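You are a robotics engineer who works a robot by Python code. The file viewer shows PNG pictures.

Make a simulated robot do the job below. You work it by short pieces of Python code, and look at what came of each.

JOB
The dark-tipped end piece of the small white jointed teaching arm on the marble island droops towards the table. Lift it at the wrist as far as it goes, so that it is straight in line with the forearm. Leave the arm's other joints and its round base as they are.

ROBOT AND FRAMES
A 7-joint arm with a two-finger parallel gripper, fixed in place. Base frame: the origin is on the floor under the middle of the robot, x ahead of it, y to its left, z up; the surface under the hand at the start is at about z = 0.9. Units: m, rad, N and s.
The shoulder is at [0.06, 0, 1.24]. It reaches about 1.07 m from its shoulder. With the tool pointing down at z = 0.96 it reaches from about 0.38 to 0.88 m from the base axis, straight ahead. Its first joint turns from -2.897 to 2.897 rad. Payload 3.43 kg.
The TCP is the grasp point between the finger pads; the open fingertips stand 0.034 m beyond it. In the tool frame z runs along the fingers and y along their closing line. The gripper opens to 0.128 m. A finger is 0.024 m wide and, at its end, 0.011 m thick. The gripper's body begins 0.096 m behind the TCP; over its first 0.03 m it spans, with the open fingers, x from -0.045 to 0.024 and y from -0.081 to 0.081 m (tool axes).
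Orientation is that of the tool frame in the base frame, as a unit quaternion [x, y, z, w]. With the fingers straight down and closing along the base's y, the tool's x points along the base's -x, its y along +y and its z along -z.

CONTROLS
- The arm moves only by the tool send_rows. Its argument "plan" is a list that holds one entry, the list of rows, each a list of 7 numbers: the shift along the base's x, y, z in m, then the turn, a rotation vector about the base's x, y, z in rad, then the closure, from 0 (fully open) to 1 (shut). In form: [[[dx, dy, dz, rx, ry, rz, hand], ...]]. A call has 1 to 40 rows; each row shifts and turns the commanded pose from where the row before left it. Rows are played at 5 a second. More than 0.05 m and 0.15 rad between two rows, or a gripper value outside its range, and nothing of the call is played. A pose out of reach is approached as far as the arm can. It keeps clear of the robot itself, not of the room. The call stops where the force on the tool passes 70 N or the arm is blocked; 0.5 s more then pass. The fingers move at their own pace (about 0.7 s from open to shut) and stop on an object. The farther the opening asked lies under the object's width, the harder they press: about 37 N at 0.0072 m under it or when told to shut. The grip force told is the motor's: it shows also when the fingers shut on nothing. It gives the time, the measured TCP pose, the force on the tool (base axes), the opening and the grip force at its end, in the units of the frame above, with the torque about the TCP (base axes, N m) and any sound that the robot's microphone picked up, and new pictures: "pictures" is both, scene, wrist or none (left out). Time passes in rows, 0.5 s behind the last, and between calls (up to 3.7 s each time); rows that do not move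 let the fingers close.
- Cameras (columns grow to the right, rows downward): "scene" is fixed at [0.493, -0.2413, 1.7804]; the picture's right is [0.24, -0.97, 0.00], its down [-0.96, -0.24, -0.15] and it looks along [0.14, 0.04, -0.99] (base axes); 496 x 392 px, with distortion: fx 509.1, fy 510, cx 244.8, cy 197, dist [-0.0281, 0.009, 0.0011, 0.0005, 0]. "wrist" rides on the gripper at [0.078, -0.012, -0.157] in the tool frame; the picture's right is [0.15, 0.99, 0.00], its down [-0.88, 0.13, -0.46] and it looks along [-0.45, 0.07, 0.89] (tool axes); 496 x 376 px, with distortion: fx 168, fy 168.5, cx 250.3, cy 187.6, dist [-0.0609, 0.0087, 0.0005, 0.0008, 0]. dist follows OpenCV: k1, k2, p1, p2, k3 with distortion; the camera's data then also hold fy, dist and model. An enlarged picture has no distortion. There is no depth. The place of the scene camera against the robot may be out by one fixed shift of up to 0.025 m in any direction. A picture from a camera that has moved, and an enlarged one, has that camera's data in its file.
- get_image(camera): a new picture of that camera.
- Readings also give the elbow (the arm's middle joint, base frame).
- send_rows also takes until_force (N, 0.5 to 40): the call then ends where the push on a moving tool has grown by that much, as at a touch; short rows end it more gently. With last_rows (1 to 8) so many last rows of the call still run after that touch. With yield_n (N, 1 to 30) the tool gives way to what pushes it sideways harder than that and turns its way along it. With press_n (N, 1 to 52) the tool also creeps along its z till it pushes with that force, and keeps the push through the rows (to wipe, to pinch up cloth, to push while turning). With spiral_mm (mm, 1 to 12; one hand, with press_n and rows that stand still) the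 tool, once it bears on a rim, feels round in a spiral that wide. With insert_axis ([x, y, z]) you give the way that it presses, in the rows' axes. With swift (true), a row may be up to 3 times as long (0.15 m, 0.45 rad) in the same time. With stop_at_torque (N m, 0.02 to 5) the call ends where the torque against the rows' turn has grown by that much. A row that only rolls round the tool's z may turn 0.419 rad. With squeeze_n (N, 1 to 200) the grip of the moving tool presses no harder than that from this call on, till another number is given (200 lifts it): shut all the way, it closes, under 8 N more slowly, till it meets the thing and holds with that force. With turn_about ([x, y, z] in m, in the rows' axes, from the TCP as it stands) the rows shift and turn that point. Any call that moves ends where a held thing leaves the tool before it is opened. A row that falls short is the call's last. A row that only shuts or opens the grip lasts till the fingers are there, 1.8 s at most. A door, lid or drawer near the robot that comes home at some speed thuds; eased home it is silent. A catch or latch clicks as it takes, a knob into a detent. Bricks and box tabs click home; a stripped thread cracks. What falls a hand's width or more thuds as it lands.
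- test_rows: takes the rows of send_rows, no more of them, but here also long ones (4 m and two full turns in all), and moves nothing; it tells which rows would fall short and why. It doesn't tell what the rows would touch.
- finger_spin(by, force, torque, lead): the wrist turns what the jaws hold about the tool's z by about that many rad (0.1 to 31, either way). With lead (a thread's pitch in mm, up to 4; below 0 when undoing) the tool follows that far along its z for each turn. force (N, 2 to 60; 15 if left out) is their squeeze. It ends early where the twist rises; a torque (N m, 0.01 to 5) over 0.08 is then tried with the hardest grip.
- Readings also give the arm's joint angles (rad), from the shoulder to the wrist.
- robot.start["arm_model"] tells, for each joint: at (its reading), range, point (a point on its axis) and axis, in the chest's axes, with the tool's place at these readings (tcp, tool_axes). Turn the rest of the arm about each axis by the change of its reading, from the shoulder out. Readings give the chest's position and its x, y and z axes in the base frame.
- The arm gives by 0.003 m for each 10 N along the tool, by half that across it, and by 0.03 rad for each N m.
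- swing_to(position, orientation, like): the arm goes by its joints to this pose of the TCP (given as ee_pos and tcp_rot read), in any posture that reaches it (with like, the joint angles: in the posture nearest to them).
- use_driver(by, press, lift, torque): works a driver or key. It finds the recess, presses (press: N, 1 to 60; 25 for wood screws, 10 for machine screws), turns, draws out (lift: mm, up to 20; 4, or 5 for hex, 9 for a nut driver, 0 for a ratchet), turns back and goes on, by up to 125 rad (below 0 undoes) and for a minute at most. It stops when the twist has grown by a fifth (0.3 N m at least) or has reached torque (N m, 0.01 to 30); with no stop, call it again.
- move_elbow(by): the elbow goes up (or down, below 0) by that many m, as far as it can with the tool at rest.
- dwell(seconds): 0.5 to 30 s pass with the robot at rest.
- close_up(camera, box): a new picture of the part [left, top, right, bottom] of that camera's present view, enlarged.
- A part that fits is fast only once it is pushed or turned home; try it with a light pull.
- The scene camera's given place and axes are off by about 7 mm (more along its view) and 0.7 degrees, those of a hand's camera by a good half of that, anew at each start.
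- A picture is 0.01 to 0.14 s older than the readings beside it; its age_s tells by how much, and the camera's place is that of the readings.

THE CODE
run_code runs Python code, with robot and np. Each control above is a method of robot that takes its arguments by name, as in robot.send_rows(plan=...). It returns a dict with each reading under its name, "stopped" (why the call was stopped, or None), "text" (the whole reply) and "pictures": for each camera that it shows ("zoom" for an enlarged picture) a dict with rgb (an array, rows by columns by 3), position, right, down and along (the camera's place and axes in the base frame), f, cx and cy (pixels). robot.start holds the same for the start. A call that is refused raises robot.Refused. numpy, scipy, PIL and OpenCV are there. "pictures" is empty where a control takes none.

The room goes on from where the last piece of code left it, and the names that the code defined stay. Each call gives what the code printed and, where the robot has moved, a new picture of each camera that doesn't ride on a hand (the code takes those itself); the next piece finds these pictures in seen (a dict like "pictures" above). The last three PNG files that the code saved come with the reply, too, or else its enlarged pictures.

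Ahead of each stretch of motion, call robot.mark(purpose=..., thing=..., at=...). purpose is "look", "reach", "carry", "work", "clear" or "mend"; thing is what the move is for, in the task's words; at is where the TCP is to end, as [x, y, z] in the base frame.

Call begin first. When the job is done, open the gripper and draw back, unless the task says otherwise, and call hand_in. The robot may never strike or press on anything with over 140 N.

Request:
begin()

```text
The code runs in /workdir/runs/start0.
time_s: 0.0
ee_pos: [0.5233, -0.3755, 1.2056]
tcp_rot: [0.002, 1.0, 0.001, 0.001]
contact_force: [-0.2, 0.5, 0.0]
torque: [-0.02, -0.01, -0.01]
grip_width: 0.1279
grip_force: 0.0
joint angles: [-0.087, 1.822, 1.325, 1.588, 1.309, 1.805, 1.58]
elbow: [0.4798, -0.0054, 1.3584]
chest position: [0.0606, 0.0002, 1.24]
chest axes: [[1.0, -0.0004, 0.0], [0.0004, 1.0, 0.0], [0.0, 0.0, 1.0]]
at 0 s; pictures: scene
```

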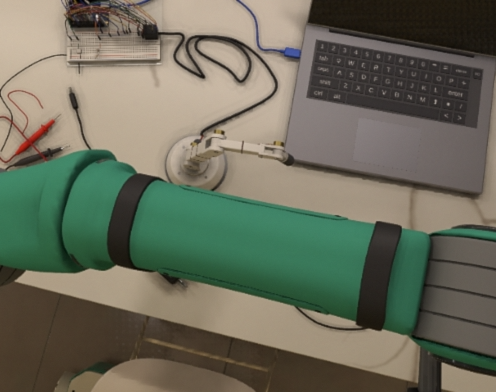

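```python
from PIL import Image
import json
print({k:v for k,v in robot.start.items() if k!='pictures'})
r=robot.get_image(camera='wrist')
w=r['pictures']['wrist']; print({k:v for k,v in w.items() if k!='rgb'})
Image.fromarray(w['rgb']).resize((992,752),Image.LANCZOS).save('w0.png')
r=robot.close_up(camera='scene',box=[155,100,305,210])
z=r['pictures']['zoom']; print({k:v for k,v in z.items() if k!='rgb'}, z['rgb'].shape)
Image.fromarray(z['rgb']).save('z0.png')
s=robot.start['pictures']['scene']; print({k:v for k,v in s.items() if k!='rgb'})
Image.fromarray(s['rgb']).resize((992,784),Image.LANCZOS).save('s0.png')
```

```text
{'stopped': None, 'text': 'time_s: 0.0\nee_pos: [0.5233, -0.3755, 1.2056]\ntcp_rot: [0.002, 1.0, 0.001, 0.001]\ncontact_force: [-0.2, 0.5, 0.0]\ntorque: [-0.02, -0.01, -0.01]\ngrip_width: 0.1279\ngrip_force: 0.0\njoint angles: [-0.087, 1.822, 1.325, 1.588, 1.309, 1.805, 1.58]\nelbow: [0.4798, -0.0054, 1.3584]\nchest position: [0.0606, 0.0002, 1.24]\nchest axes: [[1.0, -0.0004, 0.0], [0.0004, 1.0, 0.0], [0.0, 0.0, 1.0]]', 'time_s': 0.0, 'ee_pos': [0.5233, -0.3755, 1.2056], 'tcp_rot': [0.002, 1.0, 0.001, 0.001], 'contact_force': [-0.2, 0.5, 0.0], 'torque': [-0.02, -0.01, -0.01], 'grip_width': 0.1279, 'grip_force': 0.0, 'joint angles': [-0.087, 1.822, 1.325, 1.588, 1.309, 1.805, 1.58], 'elbow': [0.4798, -0.0054, 1.3584], 'chest position': [0.0606, 0.0002, 1.24], 'chest axes': [[1.0, -0.0004, 0.0], [0.0004, 1.0, 0.0], [0.0, 0.0, 1.0]], 'arm_model': {'at': [-0.08727, 1.82143, 1.3247, 1.58842, 1.30882, 1.80502, 1.57882], 'range': [[-2.86234, 2.86234], [-1.46608, 2.16421], [-2.56563, 2.56563], [0.03491, 2.56563], [-2.86234, 2.86234], [-2.00713, 2.00713], [-3.00197, 3.00197]], 'point': [[0.0001, 0.0001, 0.1002], [0.0001, 0.0, 0.0002], [0.1259, 0.0111, 0.0325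], [0.4205, -0.0027, 0.1175], [0.4605, -0.1199, 0.1563], [0.4624, -0.3748, 0.217], [0.4624, -0.3748, 0.147]], 'axis': [[0.0, 0.0, -1.0], [0.0871, -0.9962, 0.0], [0.9651, 0.0844, 0.248], [0.2609, -0.2218, -0.9396], [0.0072, -0.9728, 0.2316], [1.0, 0.0075, 0.0002], [0.0002, 0.0006, -1.0]], 'slides': [False, False, False, False, False, False, False], 'tcp': [0.4625, -0.3747, -0.034], 'tool_axes': [[-1.0, 0.0006, -0.0002], [0.0006, 1.0, 0.0006], [0.0002, 0.0006, -1.0]]}}
{'position': array([ 0.4453, -0.387 ,  1.3617]), 'right': array([-0.1452,  0.9894,  0.0017]), 'down': array([0.8804, 0.1285, 0.4564]), 'along': array([ 0.4514,  0.0677, -0.8897]), 'f': 168.0, 'cx': 250.3, 'cy': 187.6, 'fy': 168.5, 'dist': array([-0.0609,  0.0087,  0.0005,  0.0008,  0.    ]), 'model': 'radial', 'age_s': 0.044}
{'position': array([ 0.493 , -0.2413,  1.7804]), 'right': array([ 0.2438, -0.9698,  0.    ]), 'down': array([-0.9594, -0.2412, -0.1465]), 'along': array([ 0.1421,  0.0357, -0.9892]), 'f': 1679.6, 'cx': 297.0, 'cy': 332.6, 'age_s': 0.033} (388, 496, 3)
{'position': array([ 0.493 , -0.2413,  1.7804]), 'right': array([ 0.2438, -0.9698,  0.    ]), 'down': array([-0.9594, -0.2412, -0.1465]), 'along': array([ 0.1421,  0.0357, -0.9892]), 'f': 509.1, 'cx': 244.8, 'cy': 197.0, 'fy': 510.0, 'dist': array([-0.0281,  0.009 ,  0.0011,  0.0005,  0.    ]), 'model': 'radial', 'age_s': 0.033}
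at 0 s; pictures: w0.png, z0.png, s0.png
```

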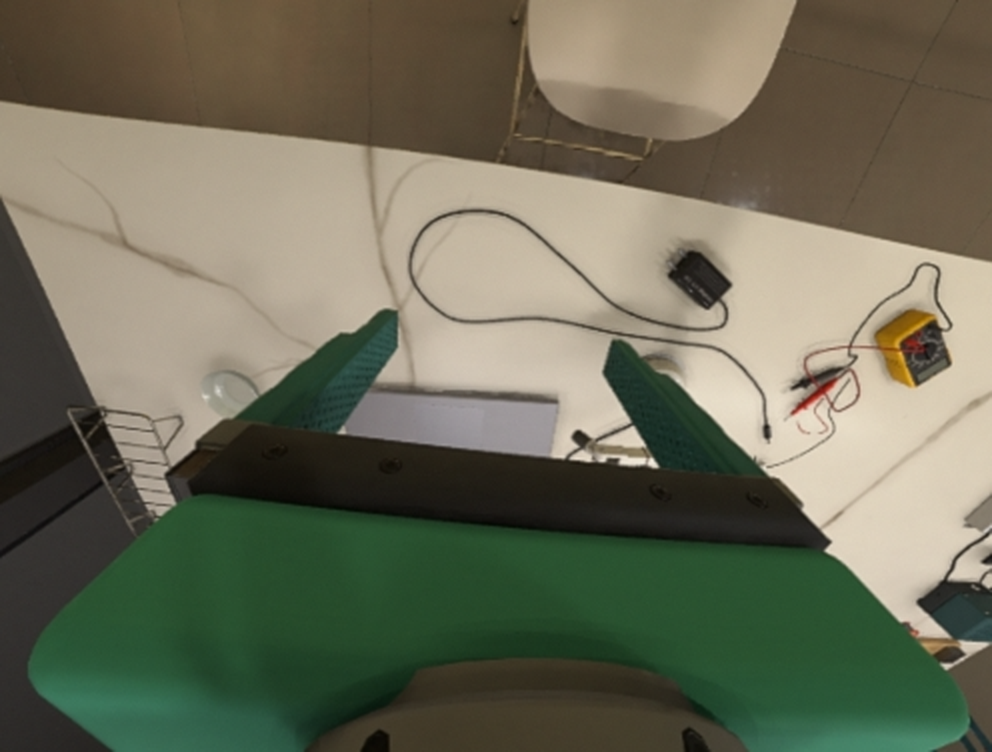

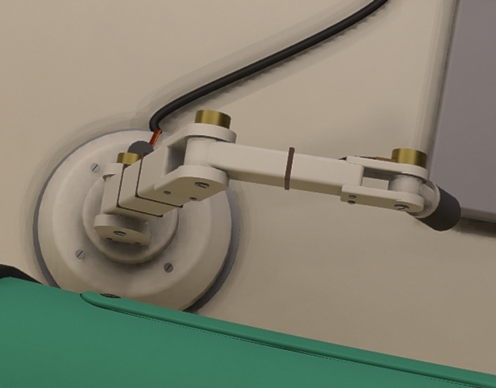

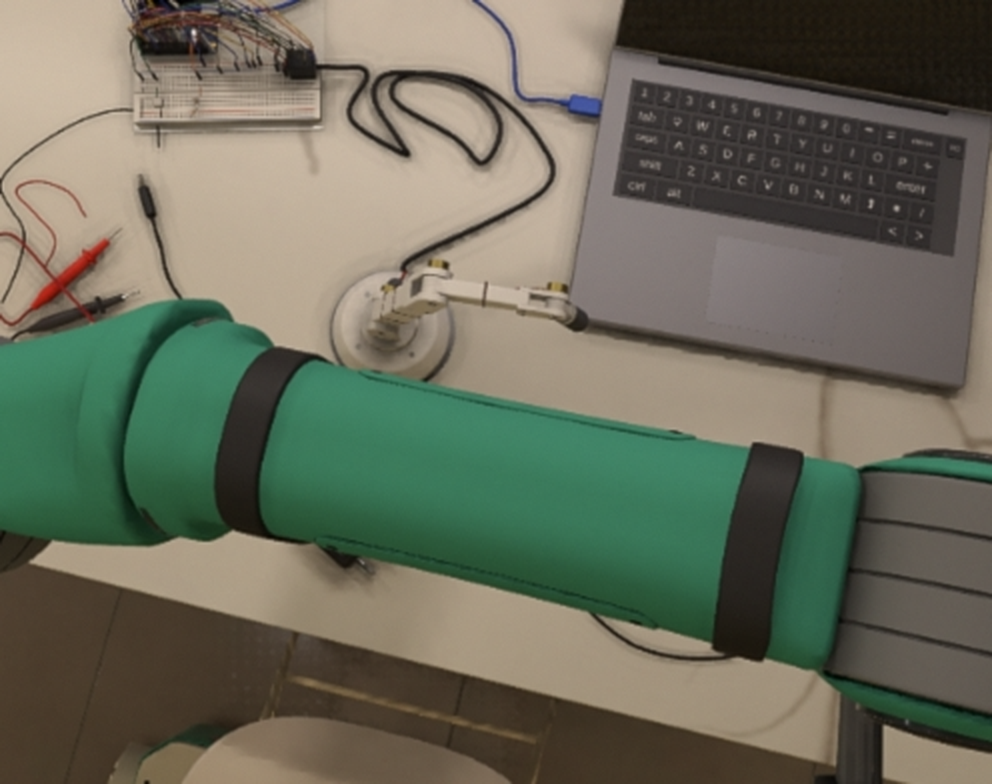

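```python
def zoom(cam,box,name,scale=2):
    r=robot.close_up(camera=cam,box=box)
    z=r['pictures']['zoom']
    im=Image.fromarray(z['rgb']); im=im.resize((im.width*scale,im.height*scale),Image.LANCZOS); im.save(name)
    print(name,{k:v for k,v in z.items() if k!='rgb'}, z['rgb'].shape)
    return z
zA=zoom('scene',[235,120,305,175],'zA.png')
zB=zoom('scene',[165,115,250,190],'zB.png')
zC=zoom('wrist',[270,170,360,240],'zC.png')
```

```text
zA.png {'position': array([ 0.493 , -0.2413,  1.7804]), 'right': array([ 0.2438, -0.9698,  0.    ]), 'down': array([-0.9594, -0.2412, -0.1465]), 'along': array([ 0.1421,  0.0357, -0.9892]), 'f': 3588.4, 'cx': 70.2, 'cy': 542.7, 'age_s': 0.033} (388, 496, 3)
zB.png {'position': array([ 0.493 , -0.2413,  1.7804]), 'right': array([ 0.2438, -0.9698,  0.    ]), 'down': array([-0.9594, -0.2412, -0.1465]), 'along': array([ 0.1421,  0.0357, -0.9892]), 'f': 2631.4, 'cx': 441.2, 'cy': 423.8, 'age_s': 0.033} (388, 496, 3)
zC.png {'position': array([ 0.4453, -0.387 ,  1.3617]), 'right': array([-0.1452,  0.9894,  0.0017]), 'down': array([0.8804, 0.1285, 0.4564]), 'along': array([ 0.4514,  0.0677, -0.8897]), 'f': 877.1, 'cx': -98.7, 'cy': 94.0, 'age_s': 0.044} (375, 496, 3)
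at 0 s; pictures: zA.png, zB.png, zC.png
```

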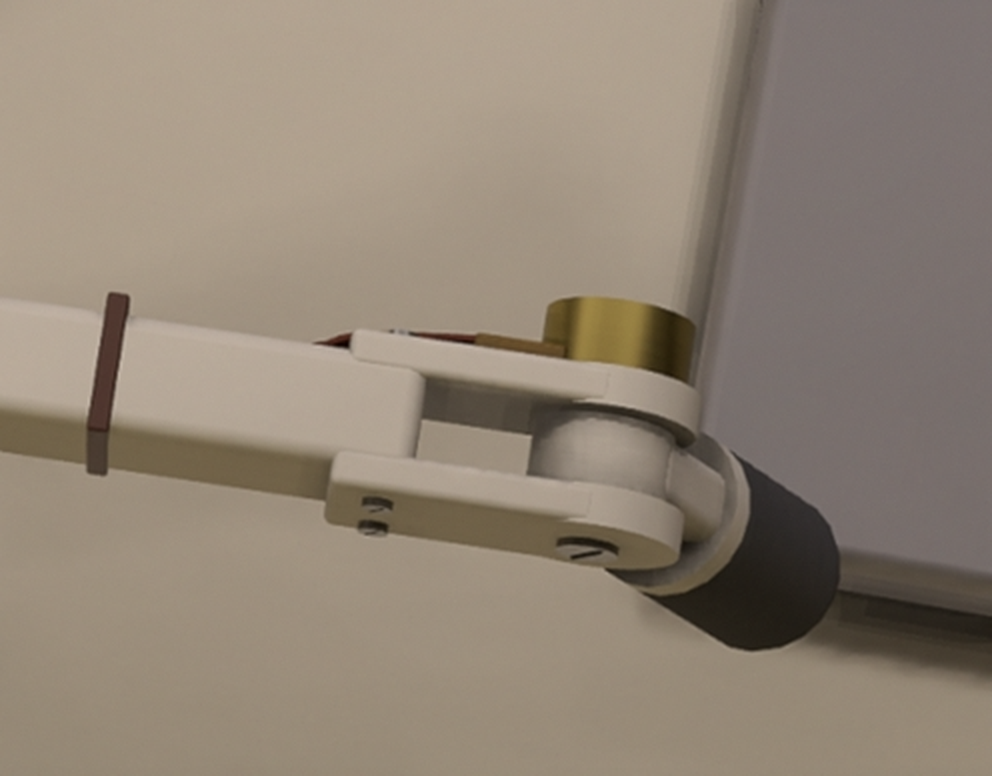

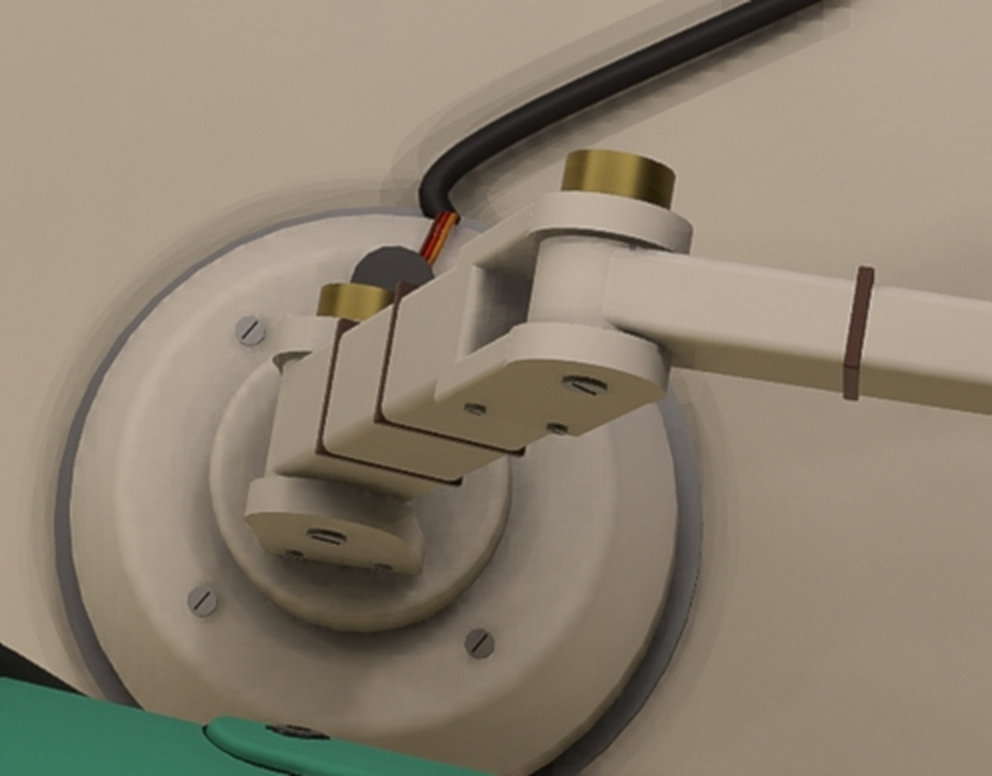

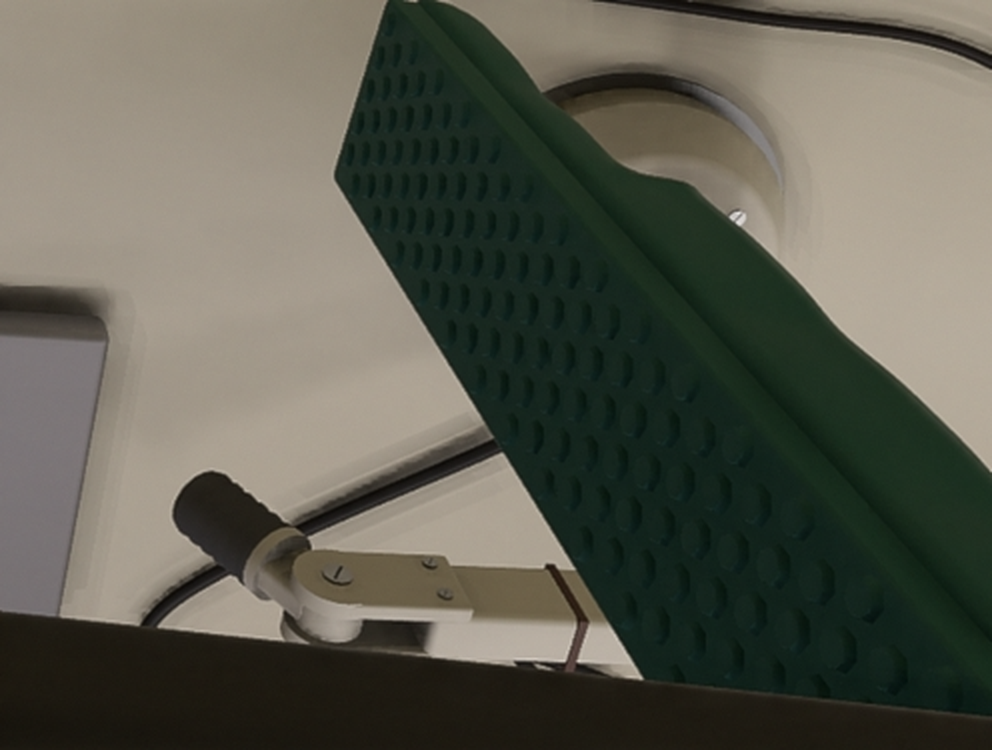

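```python
def ray(c,u,v,scale=2):
    u=(u+0.5)/scale-0.5; v=(v+0.5)/scale-0.5
    if 'dist' in c:
        import cv2
        K=np.array([[c['f'],0,c['cx']],[0,c['fy'],c['cy']],[0,0,1]])
        x,y=cv2.undistortPoints(np.array([[[u,v]]],float),K,np.array(c['dist'],float))[0,0]
    else:
        x=(u-c['cx'])/c['f']; y=(v-c['cy'])/c['f']
    d=x*np.array(c['right'])+y*np.array(c['down'])+np.array(c['along'])
    return np.array(c['position'],float), d/np.linalg.norm(d)
def tri(*rays):
    A=np.zeros((3,3));b=np.zeros(3)
    for o,d in rays:
        M=np.eye(3)-np.outer(d,d);A+=M;b+=M@o
    p=np.linalg.solve(A,b)
    return p,[float(np.linalg.norm(np.cross(p-o,d))) for o,d in rays]
def onz(r,z):
    o,d=r; return o+d*(z-o[2])/d[2]
def proj(c,p,scale=2):
    q=np.array(p)-c['position']; x=q@c['right']/(q@c['along']); y=q@c['down']/(q@c['along'])
    if 'dist' in c:
        k1,k2,p1,p2,k3=c['dist']; r2=x*x+y*y; g=1+k1*r2+k2*r2*r2
        x,y=x*g+2*p1*x*y+p2*(r2+2*x*x), y*g+p1*(r2+2*y*y)+2*p2*x*y
    return (np.array([x*c['f']+c['cx'],y*c.get('fy',c['f'])+c['cy']])+0.5)*scale-0.5
np.set_printoptions(precision=4,suppress=True)
for n,a,b in [('wrist screw',(587,549),(337,574)),('upper screw',(377,505),(445,595)),('lower screw',(373,528),(431,562)),('tie top',(98,430),(583,621)),('tie bot',(97,470),(551,567)),('tip',(775,580),(205,505)),('laptop corner',(700,545),(104,325))]:
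    print(n,*tri(ray(zA,*a),ray(zC,*b)))
print('base screw',tri(ray(zB,202,601),ray(zC,738,218)),tri(ray(zB,480,643),ray(zC,738,218)))
zD=zoom('wrist',[280,207,330,237],'zD.png')
zE=zoom('scene',[262,135,302,172],'zE.png')
```

```text
wrist screw [ 0.6567 -0.2465  1.0833] [0.0006933929924775608, 0.0006933929924777576]
upper screw [ 0.6553 -0.2255  1.0874] [0.0010581177313330405, 0.0010581177313329483]
lower screw [ 0.6551 -0.2253  1.0776] [0.0009039293604168279, 0.0009039293604167144]
tie top [ 0.6557 -0.1972  1.0896] [0.0014145192077575357, 0.0014145192077575255]
tie bot [ 0.6557 -0.1971  1.0728] [0.0015446977318097556, 0.0015446977318097424]
tip [ 0.6647 -0.266   1.0546] [0.00027393758204507065, 0.00027393758204483445]
laptop corner [ 0.6971 -0.2606  0.9267] [0.0005251370329033522, 0.0005251370329033431]
base screw (array([ 0.6309, -0.0944,  0.9328]), [0.004123395753930745, 0.004123395753930497]) (array([ 0.6139, -0.1427,  0.9967]), [0.008048398443848085, 0.008048398443848113])
zD.png {'position': array([ 0.4453, -0.387 ,  1.3617]), 'right': array([-0.1452,  0.9894,  0.0017]), 'down': array([0.8804, 0.1285, 0.4564]), 'along': array([ 0.4514,  0.0677, -0.8897]), 'f': 1621.8, 'cx': -287.1, 'cy': -148.0, 'age_s': 0.044} (375, 496, 3)
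zE.png {'position': array([ 0.493 , -0.2413,  1.7804]), 'right': array([ 0.2438, -0.9698,  0.    ]), 'down': array([-0.9594, -0.2412, -0.1465]), 'along': array([ 0.1421,  0.0357, -0.9892]), 'f': 5338.8, 'cx': -142.5, 'cy': 649.2, 'age_s': 0.033} (388, 496, 3)
at 0 s; pictures: zD.png, zE.png
```

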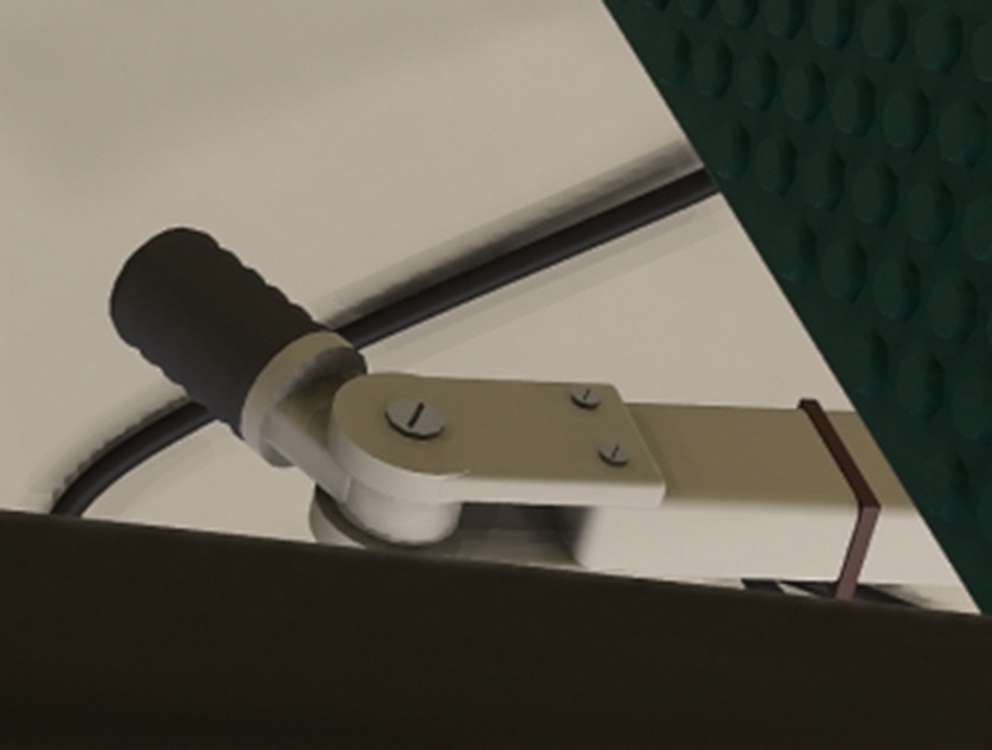

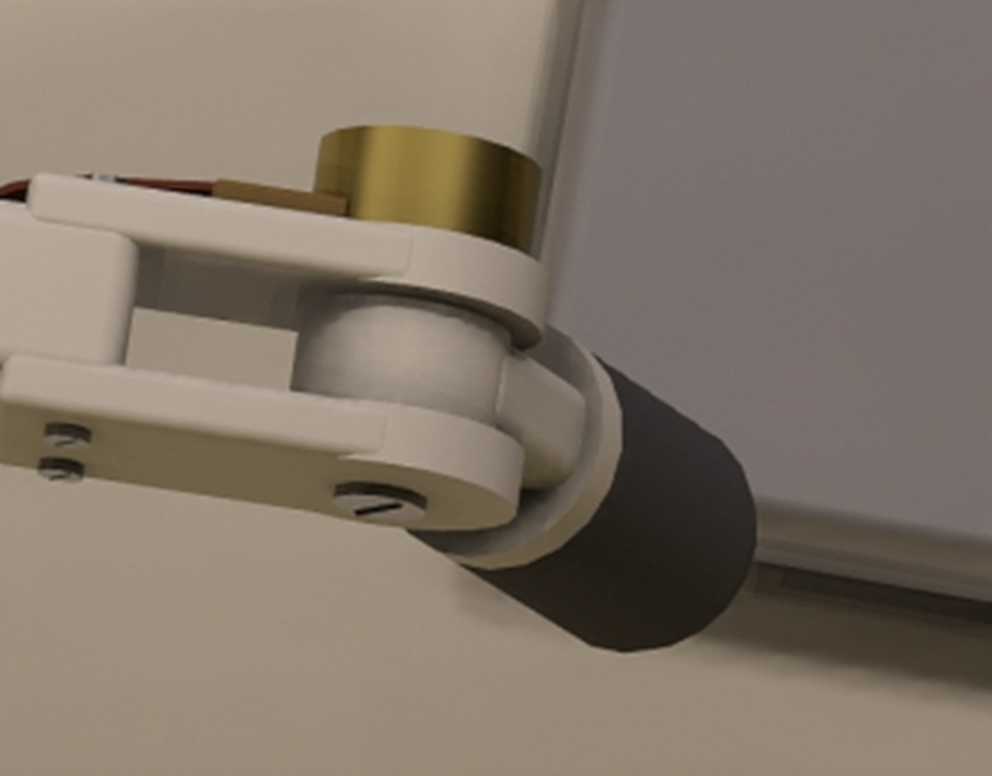

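```python
S=robot.start['pictures']['scene']; W0=w
for n,a,b in [('wrist screw',(378,505),(415,418)),('upper screw',(67,438),(613,454)),('lower screw',(60,472),(585,398)),('cheek corner top',(2,395),(664,486))]:
    print(n,*tri(ray(zE,*a),ray(zD,*b)))
# forearm direction (top edges)
for a,b in [((0,299),(350,343)),((352,331),(608,364)),((335,452),(590,483))]:
    p=onz(ray(zA,*a),1.091);q=onz(ray(zA,*b),1.091);d=q-p;print(p,q,np.degrees(np.arctan2(d[0],-d[1])))
# elbow, shoulder screws on the vertical plane of the near faces
def onplane(r,p0,n):
    o,d=r; return o+d*((np.array(p0)-o)@n)/(d@n)
print('elbow screw',onz(ray(zB,585,387),1.083))
print('base centre',onz(ray(zB,375,505),0.915), onz(ray(zB,57,505),0.915),onz(ray(zB,700,505),0.915))
# table edge, chair
for n,a,b in [('adapter',(345,560),(700,280)),('chair front',(330,717),(690,138)),('red probe tip',(120,230),(785,418)),('plug',(140,177),(769,441))]:
    print(n,*tri(ray(S,*a),ray(W0,*b)))
print('edge',onz(ray(S,35,565),0.91),onz(ray(S,800,740),0.91),onz(ray(W0,0,100),0.91),onz(ray(W0,700,205),0.91))
print('laptop',onz(ray(S,617,48),0.925),onz(ray(S,960,388),0.925))
```

```text
wrist screw [ 0.6563 -0.2465  1.0839] [0.0007683692608185986, 0.0007683692608184529]
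upper screw [ 0.6551 -0.2255  1.0873] [0.001050484573071988, 0.0010504845730718326]
lower screw [ 0.655  -0.2255  1.078 ] [0.0011818129782900683, 0.0011818129782901756]
cheek corner top [ 0.6561 -0.2207  1.0906] [0.0009941742974627818, 0.0009941742974626914]
[ 0.6648 -0.1838  1.091 ] [ 0.6689 -0.2184  1.091 ] 6.752595494635731
[ 0.6701 -0.2183  1.091 ] [ 0.673  -0.2435  1.091 ] 6.565858038957082
[ 0.6578 -0.2196  1.091 ] [ 0.6609 -0.2446  1.091 ] 7.009192811951126
elbow screw [ 0.6447 -0.1615  1.083 ]
base centre [ 0.653  -0.1132  0.915 ] [ 0.64   -0.0614  0.915 ] [ 0.6663 -0.1661  0.915 ]
adapter [ 0.4703 -0.1385  0.9687] [0.016956416605005274, 0.01695641660500522]
chair front [ 0.3098 -0.1351  0.8051] [0.005457961535315202, 0.005457961535315111]
red probe tip [0.6873 0.1496 0.8977] [0.003787250273539536, 0.0037872502735392653]
plug [0.7391 0.1474 0.8967] [0.0031498016318993326, 0.0031498016318993113]
edge [0.3825 0.1291 0.91  ] [ 0.4012 -0.5284  0.91  ] [ 0.4054 -0.9759  0.91  ] [ 0.4051 -0.1441  0.91  ]
laptop [ 0.9484 -0.2443  0.925 ] [ 0.7194 -0.5983  0.925 ]
at 0 s; pictures: none, as the robot has not moved
```

```python
from scipy.spatial.transform import Rotation as Rot, Slerp
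Z=np.array([0,0,1.])
for a,b in [((628,403),(800,408)),((665,505),(860,512))]:
    p=onz(ray(zD,*a),1.083);q=onz(ray(zD,*b),1.083);d=p-q;print(np.degrees(np.arctan2(d[0],-d[1])))
def frame(yaw,th):
    a=np.array([np.cos(yaw),np.sin(yaw),0]); f=np.array([np.sin(yaw),-np.cos(yaw),0])
    e=np.cos(th)*f-np.sin(th)*Z
    x=-e; y=np.cross(a,x)
    return a,f,e,np.column_stack([x,y,a])
yaw=np.radians(6.8); th=np.radians(58)
C=np.array([0.667,-0.245,1.081])
a,f,e,R1=frame(yaw,th)
P1=C+0.034*e-0.095*a
P0=np.array(robot.start['ee_pos']); R0=Rot.from_quat(robot.start['tcp_rot']).as_matrix()
def rows_from(poses,P,R):
    rows=[]
    for p,r,g in poses:
        rows.append([*map(float,p-P),*map(float,Rot.from_matrix(r@R.T).as_rotvec()),float(g)]); P,R=p,r
    return rows
def path(sign,N=28):
    # swing of the tool axis + roll about it, blended
    z0=R0[:,2]; ax=np.cross(z0,a); ang=np.arccos(z0@a); ax/=np.linalg.norm(ax)
    Rs=Rot.from_rotvec(ax*ang).as_matrix()@R0
    roll=Rot.from_matrix(Rs.T@R1).as_rotvec()[2]
    if sign<0: roll-=np.sign(roll)*2*np.pi
    out=[]
    for i in range(1,N+1):
        t=i/N; s=0.5*t+0.5*(3*t*t-2*t**3)
        r=Rot.from_rotvec(ax*ang*s).as_matrix()@R0@Rot.from_rotvec([0,0,roll*s]).as_matrix()
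        out.append((P0+(P1-P0)*s,r,0.6*s))
    return out,roll
for sg in (1,-1):
    ps,roll=path(sg,28 if sg>0 else 36); rows=rows_from(ps,P0,R0)
    print(np.degrees(roll),max(np.linalg.norm(r[3:6]) for r in rows),P1)
    print(robot.test_rows(plan=[rows])['text'])
```

```text
6.1804471515959
5.6428734876363125
140.8709660951486 0.1300450482021056 [ 0.5748 -0.2741  1.0522]
every row is in reach
-219.12903390485138 0.14342712431356058 [ 0.5748 -0.2741  1.0522]
would fall short: row 34, 35, 36 (row 34: joint 6, 7 at its end (1 is at the shoulder); short by 0.005 m and 0.087 rad; another posture of the arm reaches the last pose)
at 0 s; pictures: scene
```

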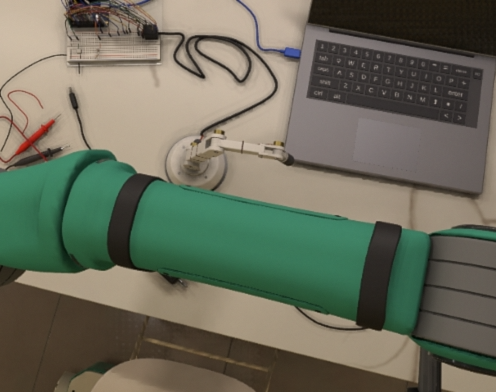

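```python
AM=robot.start['arm_model']; CH=np.array([0.0606,0.0002,1.24])
def fk(q):
    R=np.eye(3);t=np.zeros(3);pts=[];axs=[]
    for i in range(7):
        p=np.array(AM['point'][i]);ax=np.array(AM['axis'][i]);ax=ax/np.linalg.norm(ax)
        pts.append(R@p+t+CH);axs.append(R@ax)
        Ri=Rot.from_rotvec(ax*(q[i]-AM['at'][i])).as_matrix()
        t=t+R@(p-Ri@p);R=R@Ri
    return R@np.array(AM['tcp'])+t+CH,R@np.array(AM['tool_axes']).T,np.array(pts),np.array(axs)
def ik(q,p,r):
    q=np.array(q,float)
    for _ in range(30):
        P,R,pts,axs=fk(q)
        err=np.r_[p-P,Rot.from_matrix(r@R.T).as_rotvec()]
        J=np.vstack([np.cross(axs,P-pts).T,axs.T]); q+=np.linalg.pinv(J)@err*0.7
    return q
ps,roll=path(1,28)
full=ps+[(P1+a*0.08*k/4,R1,0.6) for k in range(1,5)]
for t_ in np.linspace(th,0,8)[1:]:
    _,_,e_,R_=frame(yaw,t_); full.append((C+0.034*e_-0.015*a,R_,0.8))
q=np.array(robot.start['joint angles'])
for i,(p,r,g) in enumerate(full):
    q=ik(q,p,r);_,_,pts,_=fk(q)
    if i%3==0 or i>=len(full)-2: print(i,q.round(2),'elb',pts[3].round(2),'wr',pts[5].round(2),'tip',(p+r[:,2]*0.034).round(3),'cam',(p+r@[0.078,-0.012,-0.157]).round(2))
print(robot.test_rows(plan=[rows_from(full,P0,R0)])['text'])
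```

```text
0 [-0.09  1.82  1.33  1.61  1.34  1.8   1.62] elb [ 0.48 -0.    1.36] wr [ 0.52 -0.37  1.45] tip [ 0.525 -0.373  1.169] cam [ 0.44 -0.38  1.36]
3 [-0.11  1.83  1.35  1.71  1.44  1.78  1.77] elb [0.48 0.01 1.36] wr [ 0.49 -0.37  1.44] tip [ 0.534 -0.365  1.157] cam [ 0.43 -0.36  1.33]
6 [-0.14  1.84  1.39  1.83  1.57  1.75  1.96] elb [0.48 0.02 1.36] wr [ 0.46 -0.36  1.41] tip [ 0.544 -0.354  1.142] cam [ 0.41 -0.33  1.3 ]
9 [-0.16  1.87  1.47  1.97  1.73  1.72  2.15] elb [0.48 0.03 1.37] wr [ 0.42 -0.36  1.37] tip [ 0.557 -0.341  1.126] cam [ 0.41 -0.3   1.27]
12 [-0.15  1.92  1.6   2.09  1.91  1.71  2.34] elb [0.47 0.02 1.39] wr [ 0.38 -0.35  1.33] tip [ 0.569 -0.327  1.11 ] cam [ 0.41 -0.28  1.23]
15 [-0.11  1.98  1.78  2.19  2.1   1.72  2.5 ] elb [0.46 0.   1.41] wr [ 0.35 -0.34  1.27] tip [ 0.581 -0.313  1.095] cam [ 0.41 -0.25  1.2 ]
18 [-0.02  2.02  1.99  2.24  2.27  1.78  2.64] elb [ 0.46 -0.03  1.41] wr [ 0.34 -0.33  1.2 ] tip [ 0.591 -0.299  1.081] cam [ 0.42 -0.24  1.17]
21 [0.1  2.02 2.21 2.26 2.41 1.87 2.76] elb [ 0.46 -0.07  1.41] wr [ 0.33 -0.32  1.14] tip [ 0.599 -0.287  1.069] cam [ 0.42 -0.24  1.15]
24 [0.2  2.   2.39 2.24 2.48 1.97 2.87] elb [ 0.45 -0.11  1.39] wr [ 0.32 -0.31  1.09] tip [ 0.605 -0.277  1.059] cam [ 0.41 -0.24  1.13]
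27 [0.27 1.97 2.51 2.2  2.52 2.04 2.96] elb [ 0.45 -0.13  1.38] wr [ 0.33 -0.3   1.05] tip [ 0.609 -0.27   1.052] cam [ 0.41 -0.24  1.11]
30 [0.23 1.99 2.56 2.11 2.59 1.9  3.  ] elb [ 0.46 -0.11  1.39] wr [ 0.39 -0.3   1.05] tip [ 0.668 -0.263  1.052] cam [ 0.47 -0.23  1.11]
33 [0.16 1.97 2.49 2.06 2.66 1.88 2.81] elb [ 0.47 -0.09  1.38] wr [ 0.41 -0.3   1.06] tip [ 0.689 -0.268  1.059] cam [ 0.49 -0.22  1.1 ]
36 [0.08 1.92 2.36 2.06 2.73 1.92 2.51] elb [ 0.48 -0.06  1.36] wr [ 0.41 -0.31  1.07] tip [ 0.69  -0.275  1.071] cam [ 0.49 -0.22  1.08]
37 [0.05 1.9  2.32 2.06 2.76 1.94 2.41] elb [ 0.48 -0.05  1.35] wr [ 0.41 -0.31  1.08] tip [ 0.69  -0.276  1.076] cam [ 0.49 -0.22  1.08]
38 [0.02 1.88 2.27 2.07 2.79 1.95 2.31] elb [ 0.48 -0.04  1.35] wr [ 0.41 -0.31  1.08] tip [ 0.69  -0.277  1.081] cam [ 0.49 -0.22  1.07]
every row is in reach
at 0 s; pictures: scene
```

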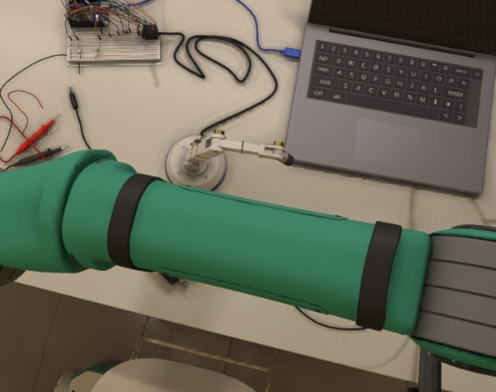

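```python
yaw=np.radians(6.4)
a,f,e,R1=frame(yaw,th)
P1=C+0.034*e-0.08*a
ps,roll=path(1,26)
rows=rows_from(ps,P0,R0)
print(max(np.linalg.norm(r[3:6]) for r in rows),robot.test_rows(plan=[rows])['text'])
robot.mark(purpose='reach',thing='dark-tipped end piece of the teaching arm',at=[float(x) for x in P1])
r1=robot.send_rows(plan=[rows],pictures='both')
print(r1['text'])
Pc,Rc=P1.copy(),R1.copy()
W1=r1['pictures']['wrist']; Image.fromarray(W1['rgb']).resize((992,752),Image.LANCZOS).save('w1.png')
print({k:v for k,v in W1.items() if k!='rgb'})
print(P1,Rot.from_matrix(R1).as_quat())
```

```text
0.14030476377320739 every row is in reach
time_s: 6.0
ee_pos: [0.5884, -0.2709, 1.0529]
tcp_rot: [0.668, 0.235, 0.688, 0.157]
contact_force: [0.5, -0.8, -0.2]
torque: [0.0, 0.02, 0.04]
grip_width: 0.0511
grip_force: 0.1
joint angles: [0.265, 1.984, 2.534, 2.192, 2.539, 1.998, 2.957]
elbow: [0.4497, -0.1311, 1.3854]
joints allow a turn about the tool's z of: [0.0, -5.934]
chest position: [0.0607, 0.0003, 1.24]
chest axes: [[1.0, -0.0004, 0.0001], [0.0004, 1.0, 0.0], [-0.0001, 0.0, 1.0]]
{'position': array([ 0.4276, -0.2394,  1.1136]), 'right': array([ 0.0846, -0.7539,  0.6514]), 'down': array([-0.3908, -0.6265, -0.6743]), 'along': array([ 0.9166, -0.1976, -0.3476]), 'f': 168.0, 'cx': 250.3, 'cy': 187.6, 'fy': 168.5, 'dist': array([-0.0609,  0.0087,  0.0005,  0.0008,  0.    ]), 'model': 'radial', 'age_s': 0.043}
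[ 0.5895 -0.2718  1.0522] [0.6678 0.2325 0.6895 0.1567]
at 6 s; pictures: scene, w1.png
```

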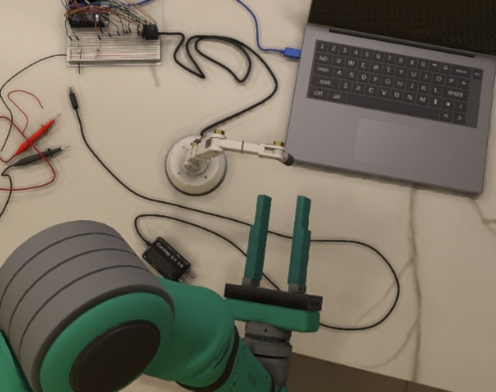

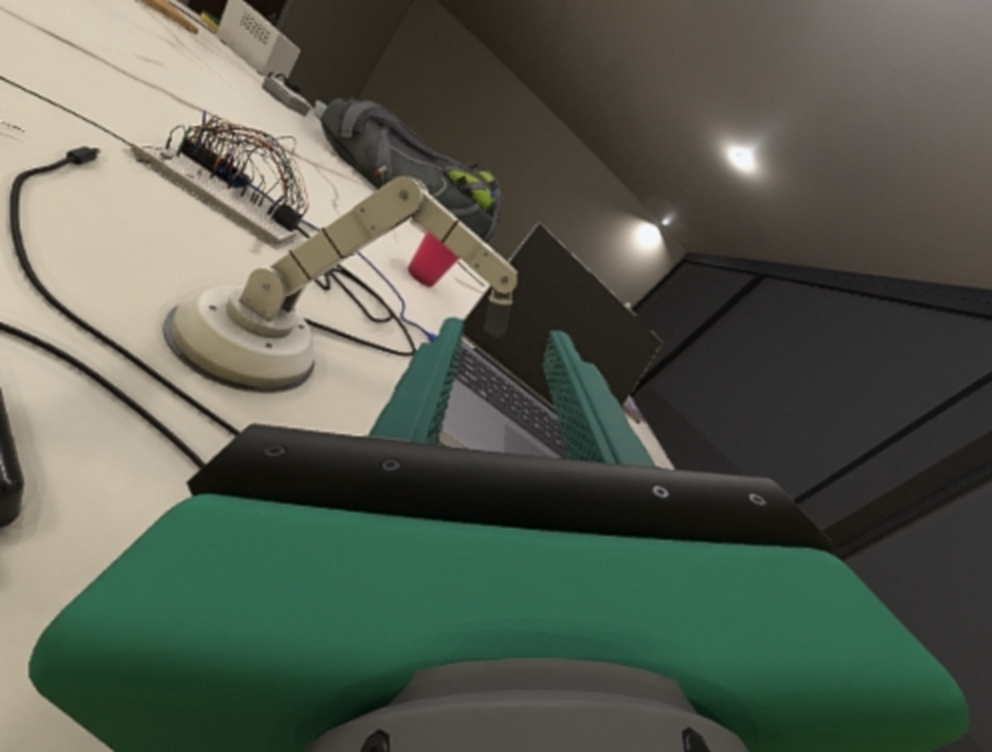

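```python
y1=zoom('wrist',[205,115,295,185],'y1.png')
y2=zoom('wrist',[70,70,270,205],'y2.png')
y3=zoom('scene',[230,135,335,220],'y3.png')
```

```text
y1.png {'position': array([ 0.4276, -0.2394,  1.1136]), 'right': array([ 0.0846, -0.7539,  0.6514]), 'down': array([-0.3908, -0.6265, -0.6743]), 'along': array([ 0.9166, -0.1976, -0.3476]), 'f': 888.3, 'cx': 249.8, 'cy': 389.0, 'age_s': 0.043} (375, 496, 3)
y2.png {'position': array([ 0.4276, -0.2394,  1.1136]), 'right': array([ 0.0846, -0.7539,  0.6514]), 'down': array([-0.3908, -0.6265, -0.6743]), 'along': array([ 0.9166, -0.1976, -0.3476]), 'f': 381.4, 'cx': 450.0, 'cy': 312.8, 'age_s': 0.043} (375, 496, 3)
y3.png {'position': array([ 0.493 , -0.2413,  1.7804]), 'right': array([ 0.2438, -0.9698,  0.    ]), 'down': array([-0.9594, -0.2412, -0.1465]), 'along': array([ 0.1421,  0.0357, -0.9892]), 'f': 2324.1, 'cx': 75.6, 'cy': 283.0, 'age_s': 0.033} (388, 496, 3)
at 6 s; pictures: y1.png, y2.png, y3.png
```

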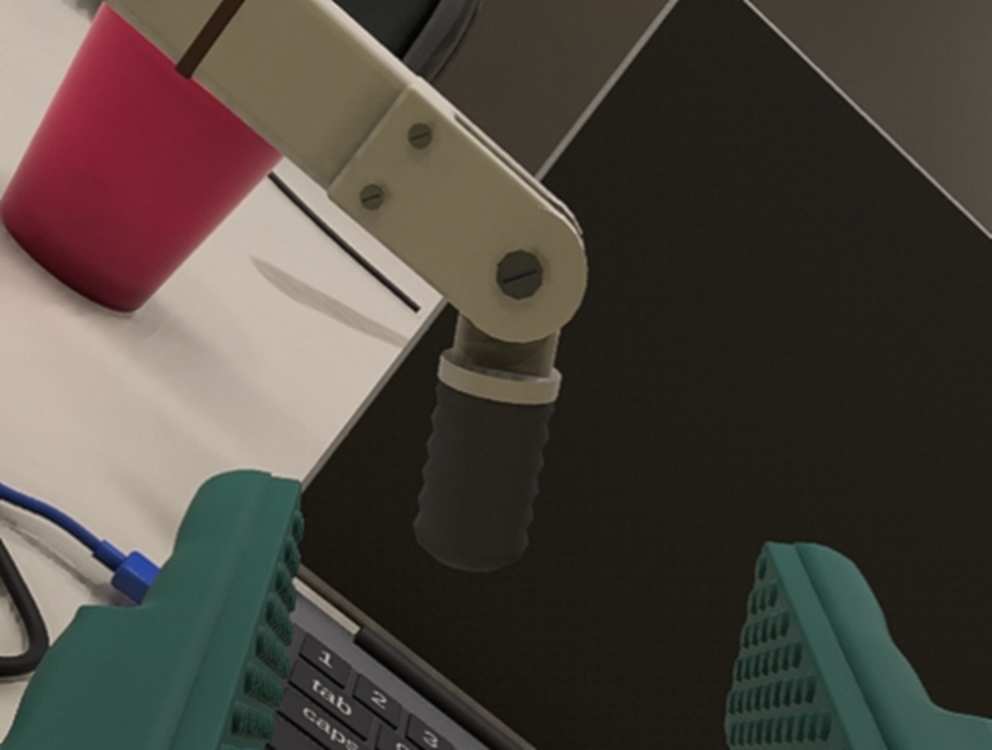

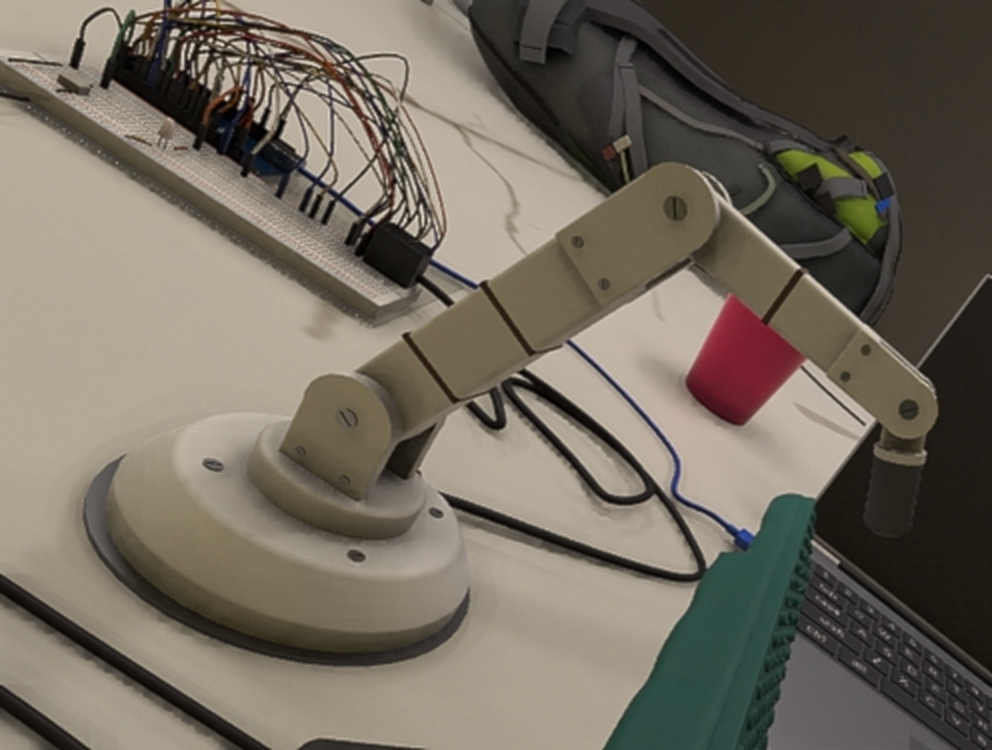

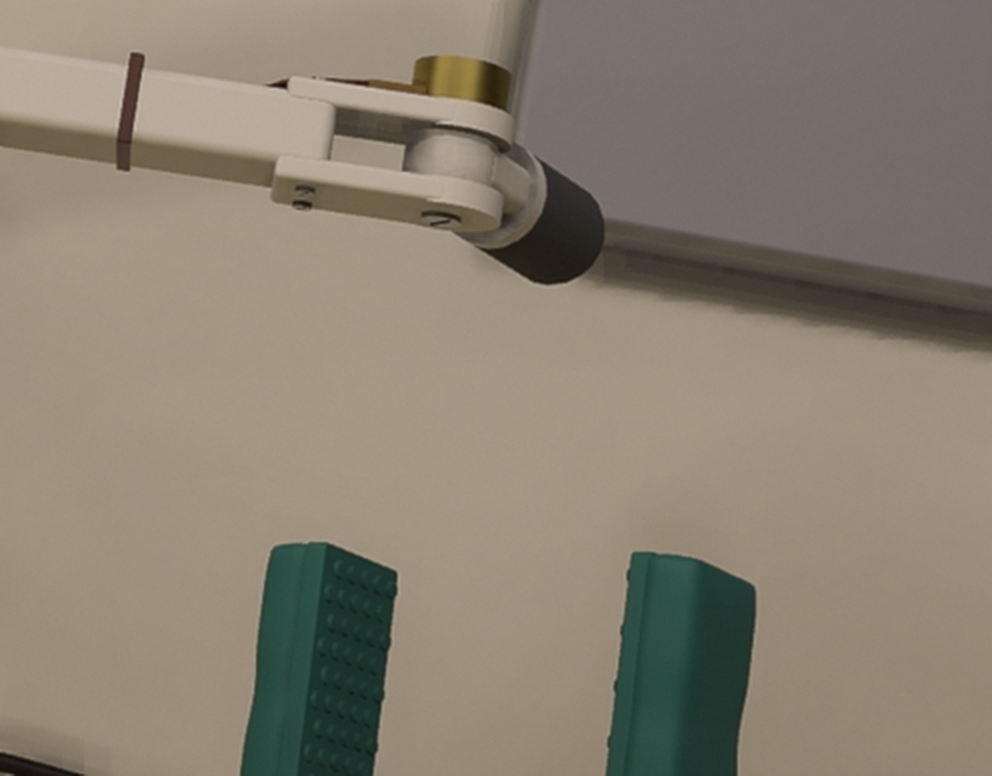

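```python
from scipy.optimize import least_squares
def pose(r):
    q=np.array(r['tcp_rot'],float); return np.array(r['ee_pos'],float),Rot.from_quat(q/np.linalg.norm(q)).as_matrix()
T0=pose(robot.start);T1=pose(r1)
def corr(c,kind,X):
    c=dict(c); B=np.column_stack([c['right'],c['down'],c['along']])
    d=X[0:6] if kind=='w' else X[6:12]
    c['position']=np.array(c['position'])+B@d[:3]
    B2=B@Rot.from_rotvec(d[3:]).as_matrix()
    c['right'],c['down'],c['along']=B2.T
    return c
obs={
'wrist':[(zE,'s',(378,505)),(zD,'w',(415,418)),(y1,'w',(519,274)),(y2,'w',(908,409)),(y3,'s',(440,221))],
'up':[(zE,'s',(67,438)),(zD,'w',(613,454)),(y1,'w',(419,135)),(y2,'w',(866,349))],
'lo':[(zE,'s',(60,472)),(zD,'w',(585,398)),(y1,'w',(371,197)),(y2,'w',(845,376))],
'elbow':[(zB,'s',(585,387)),(y2,'w',(675,208))],
'e1':[(zB,'s',(475,410)),(y2,'w',(577,242))],
'e2':[(zB,'s',(556,430)),(y2,'w',(604,284))],
'shoulder':[(zB,'s',(326,538)),(y2,'w',(347,417))],
'b1':[(zB,'s',(202,601)),(y2,'w',(213,464)),(zC,'w',(738,218))],
'b2':[(zB,'s',(480,643)),(y2,'w',(356,555))],
'tiebot':[(zA,'s',(97,473)),(zD,'w',(806,402)),(y1,'w',(184,74))],
}
names=list(obs)
init=[tri(*[ray(c,*uv) for c,k,uv in obs[n]])[0] for n in names]
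for n,p in zip(names,init): print(n,p,np.round(tri(*[ray(c,*uv) for c,k,uv in obs[n]])[1],4))
fing=[(y1,'w',T1,0.0511,+1,-1,(301,481)),(y1,'w',T1,0.0511,+1,+1,(765,544)),(y3,'s',T1,0.0511,+1,-1,(327,543)),(y3,'s',T1,0.0511,-1,-1,(398,573)),(y3,'s',T1,0.0511,+1,+1,(633,552)),(zC,'w',T0,0.1279,-1,+1,(335,176)),(zC,'w',T0,0.1279,+1,+1,(389,0))]
def res(X):
    out=list(X[0:3]/0.003)+list(X[3:6]/0.005)+list(X[6:9]/0.012)+list(X[9:12]/0.009)+[(X[12]-0.011)/0.003,(X[13]-0.0005)/0.001,(X[14]-0.034)/0.001]
    for i,n in enumerate(names):
        p=X[15+3*i:18+3*i]
        for c,k,uv in obs[n]: out+=list((proj(corr(c,k,X),p)-uv)/2.0)
    for c,k,T,wd,sx,sy,uv in fing:
        p=T[0]+T[1]@[sx*X[12],sy*(wd/2+X[13]),X[14]]
        out+=list((proj(corr(c,k,X),p)-uv)/3.0)
    return np.array(out)
X0=np.r_[np.zeros(12),0.011,0.0005,0.034,np.ravel(init)]
sol=least_squares(res,X0,x_scale=0.001,loss='soft_l1');X=sol.x
print(sol.cost,X[:15]); print(res(X).round(1))
cov=np.linalg.inv(sol.jac.T@sol.jac); sd=np.sqrt(np.diag(cov))
PT={n:X[15+3*i:18+3*i] for i,n in enumerate(names)}
for i,n in enumerate(names): print(n,PT[n],sd[15+3*i:18+3*i])
```

```text
wrist [ 0.6572 -0.2458  1.0807] [0.0007 0.0018 0.0004 0.0005 0.0007]
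up [ 0.6559 -0.2253  1.0852] [0.0012 0.0014 0.0005 0.0003]
lo [ 0.6558 -0.2253  1.0757] [0.0014 0.0015 0.0005 0.0004]
elbow [ 0.6462 -0.1637  1.0799] [0.0027 0.0027]
e1 [ 0.6448 -0.1475  1.0561] [0.0035 0.0035]
e2 [ 0.6454 -0.1586  1.0521] [0.0032 0.0032]
shoulder [ 0.6373 -0.1203  0.974 ] [0.0049 0.0049]
b1 [ 0.6307 -0.0985  0.9377] [0.0067 0.0047 0.0021]
b2 [ 0.6318 -0.1434  0.941 ] [0.0043 0.0043]
tiebot [ 0.6559 -0.1979  1.0717] [0.0022 0.0014 0.0016]
12.308990064895822 [-0.0047  0.0027 -0.0062 -0.0006  0.0008  0.0018 -0.0056 -0.0071  0.0013
  0.0074  0.0073  0.0089  0.0114  0.0016  0.0355]
[-1.6  0.9 -2.1 -0.1  0.2  0.4 -0.5 -0.6  0.1  0.8  0.8  1.   0.1  1.1
  1.5  0.1 -0.1  0.1 -0.3 -0.1 -0.2  0.3  0.2  0.1 -0.1 -0.2  0.1  0.4
  0.5  0.3  0.6 -0.   0.7  0.1 -0.1  0.1 -0.2  0.  -0.1  0.   0.2 -0.4
  0.   0.6  0.4 -0.2  0.   0.3  0.2  0.  -0.  -0.1 -0.   0.3 -0.1 -0.4
 -0.2 -0.2 -0.1  0.1 -0.7 -0.7 -0.6  0.3 -0.  -0.4 -0.3  0.6  0.   0.1
  0.  -0.5 -0.3 -0.1 -0.9 -1.5 -0.6 -0.   0.8 -0.9  0.1 -0.1 -0.3  0.1
  0.2 -0.1  3.5]
wrist [ 0.6697 -0.2433  1.0748] [0.0008 0.0004 0.0005]
up [ 0.6681 -0.2219  1.0796] [0.0008 0.0006 0.0005]
lo [ 0.6682 -0.2218  1.0694] [0.0008 0.0006 0.0005]
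elbow [ 0.6591 -0.1575  1.0743] [0.001  0.0011 0.0009]
e1 [ 0.6581 -0.1403  1.0484] [0.0011 0.0013 0.0009]
e2 [ 0.659  -0.1518  1.0439] [0.0011 0.0012 0.0009]
shoulder [ 0.6519 -0.111   0.9584] [0.0014 0.0017 0.0017]
b1 [ 0.6437 -0.0878  0.9205] [0.0016 0.002  0.0025]
b2 [ 0.6478 -0.1346  0.9203] [0.0016 0.0016 0.0023]
tiebot [ 0.6684 -0.1931  1.0649] [0.0009 0.0008 0.0006]
at 6 s; pictures: none, as the robot has not moved
```

```python
fing=fing[:-1]
sol=least_squares(res,X,x_scale=0.001,loss='soft_l1');X=sol.x;print(sol.cost,X[:15])
PT={n:X[15+3*i:18+3*i] for i,n in enumerate(names)}
print(PT)
cs=lambda c:corr(c,'s',X); cw=lambda c:corr(c,'w',X)
zt=PT['wrist'][2]+0.009
E=[]
for a_,b_ in [((0,299),(350,343)),((352,331),(608,364)),((335,481),(588,517))]:
    p=onz(ray(cs(zA),*a_),zt);q_=onz(ray(cs(zA),*b_),zt);d=q_-p;print(p,q_,np.degrees(np.arctan2(d[0],-d[1])));E.append(q_)
for a_,b_ in [((628,403),(800,408)),((665,505),(860,512))]:
    p=onz(ray(cw(zD),*a_),zt);q_=onz(ray(cw(zD),*b_),zt);d=p-q_;print(np.degrees(np.arctan2(d[0],-d[1])))
print('cheek width',(E[1]-E[2])@a,'near face rel screw',(E[2]-PT['wrist'])@a)
C=PT['wrist']+a*(((E[1]+E[2])/2-PT['wrist'])@a); print('C',C)
def inpl(c,uv,off=0):
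    p=onplane(ray(c,*uv),C+a*off,a)-C; return np.array([p@f,p@Z])
L=[inpl(cw(y1),uv) for uv in [(438,385),(414,525)]];Rr=[inpl(cw(y1),uv) for uv in [(555,405),(529,545)]]
print(L,Rr)
for s_ in (L,Rr):
    d=s_[1]-s_[0];print('droop',np.degrees(np.arctan2(-d[1],d[0])))
m=(L[1]+Rr[1])/2;print('mid',m,np.linalg.norm(m),np.degrees(np.arctan2(-m[1],m[0])),'dia',np.linalg.norm(L[1]-Rr[1]))
m=(L[0]+Rr[0])/2;print('mid0',m,np.linalg.norm(m),np.degrees(np.arctan2(-m[1],m[0])),'dia',np.linalg.norm(L[0]-Rr[0]))
print('end',np.linalg.norm(inpl(cw(y1),(470,571))))
d=PT['wrist']-PT['elbow'];print('forearm pitch up',np.degrees(np.arcsin(d[2]/np.linalg.norm(d))),d@f)
for a_,b_ in [((103,3),(326,187)),((330,197),(480,326)),((335,0),(412,77))]:
    d=inpl(cw(y1),b_,-0.008)-inpl(cw(y1),a_,-0.008);print(np.degrees(np.arctan2(d[1],d[0])))
```

```text
9.141912976115398 [-0.0044  0.0028 -0.0061 -0.0007 -0.0001 -0.0005 -0.0061 -0.0065  0.0025
  0.0078  0.0083  0.0068  0.0112  0.0015  0.0353]
{'wrist': array([ 0.6694, -0.2433,  1.0747]), 'up': array([ 0.6677, -0.2219,  1.0795]), 'lo': array([ 0.6678, -0.2218,  1.0693]), 'elbow': array([ 0.6587, -0.1576,  1.0741]), 'e1': array([ 0.6576, -0.1405,  1.0482]), 'e2': array([ 0.6586, -0.152 ,  1.0437]), 'shoulder': array([ 0.6515, -0.1113,  0.9582]), 'b1': array([ 0.6433, -0.0882,  0.9202]), 'b2': array([ 0.6474, -0.135 ,  0.9201]), 'tiebot': array([ 0.668 , -0.1932,  1.0648])}
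[ 0.6785 -0.1805  1.0837] [ 0.6825 -0.2155  1.0837] 6.388973225054224
[ 0.6837 -0.2154  1.0837] [ 0.6865 -0.2409  1.0837] 6.202436509452583
[ 0.6684 -0.2173  1.0837] [ 0.6708 -0.2426  1.0837] 5.445703102959412
6.21792910313886
5.680847000730287
cheek width 0.015774501479005453 near face rel screw 0.0014375700132983592
C [ 0.6787 -0.2423  1.0747]
[array([ 0.0028, -0.021 ]), array([ 0.0137, -0.0398])] [array([ 0.0177, -0.0121]), array([ 0.029 , -0.0309])]
droop 59.84656904660243
droop 58.90041291119812
mid [ 0.0213 -0.0353] 0.041289195246453594 58.86320815045085 dia 0.017674094159373124
mid0 [ 0.0102 -0.0166] 0.01949540634438099 58.294754735502224 dia 0.01731403312267116
end 0.047043343794150004
forearm pitch up 0.40507865007236193 0.08634587866559981
1.2688118246251938
0.008470838723010495
-3.0096842578957896
at 6 s; pictures: none, as the robot has not moved
```

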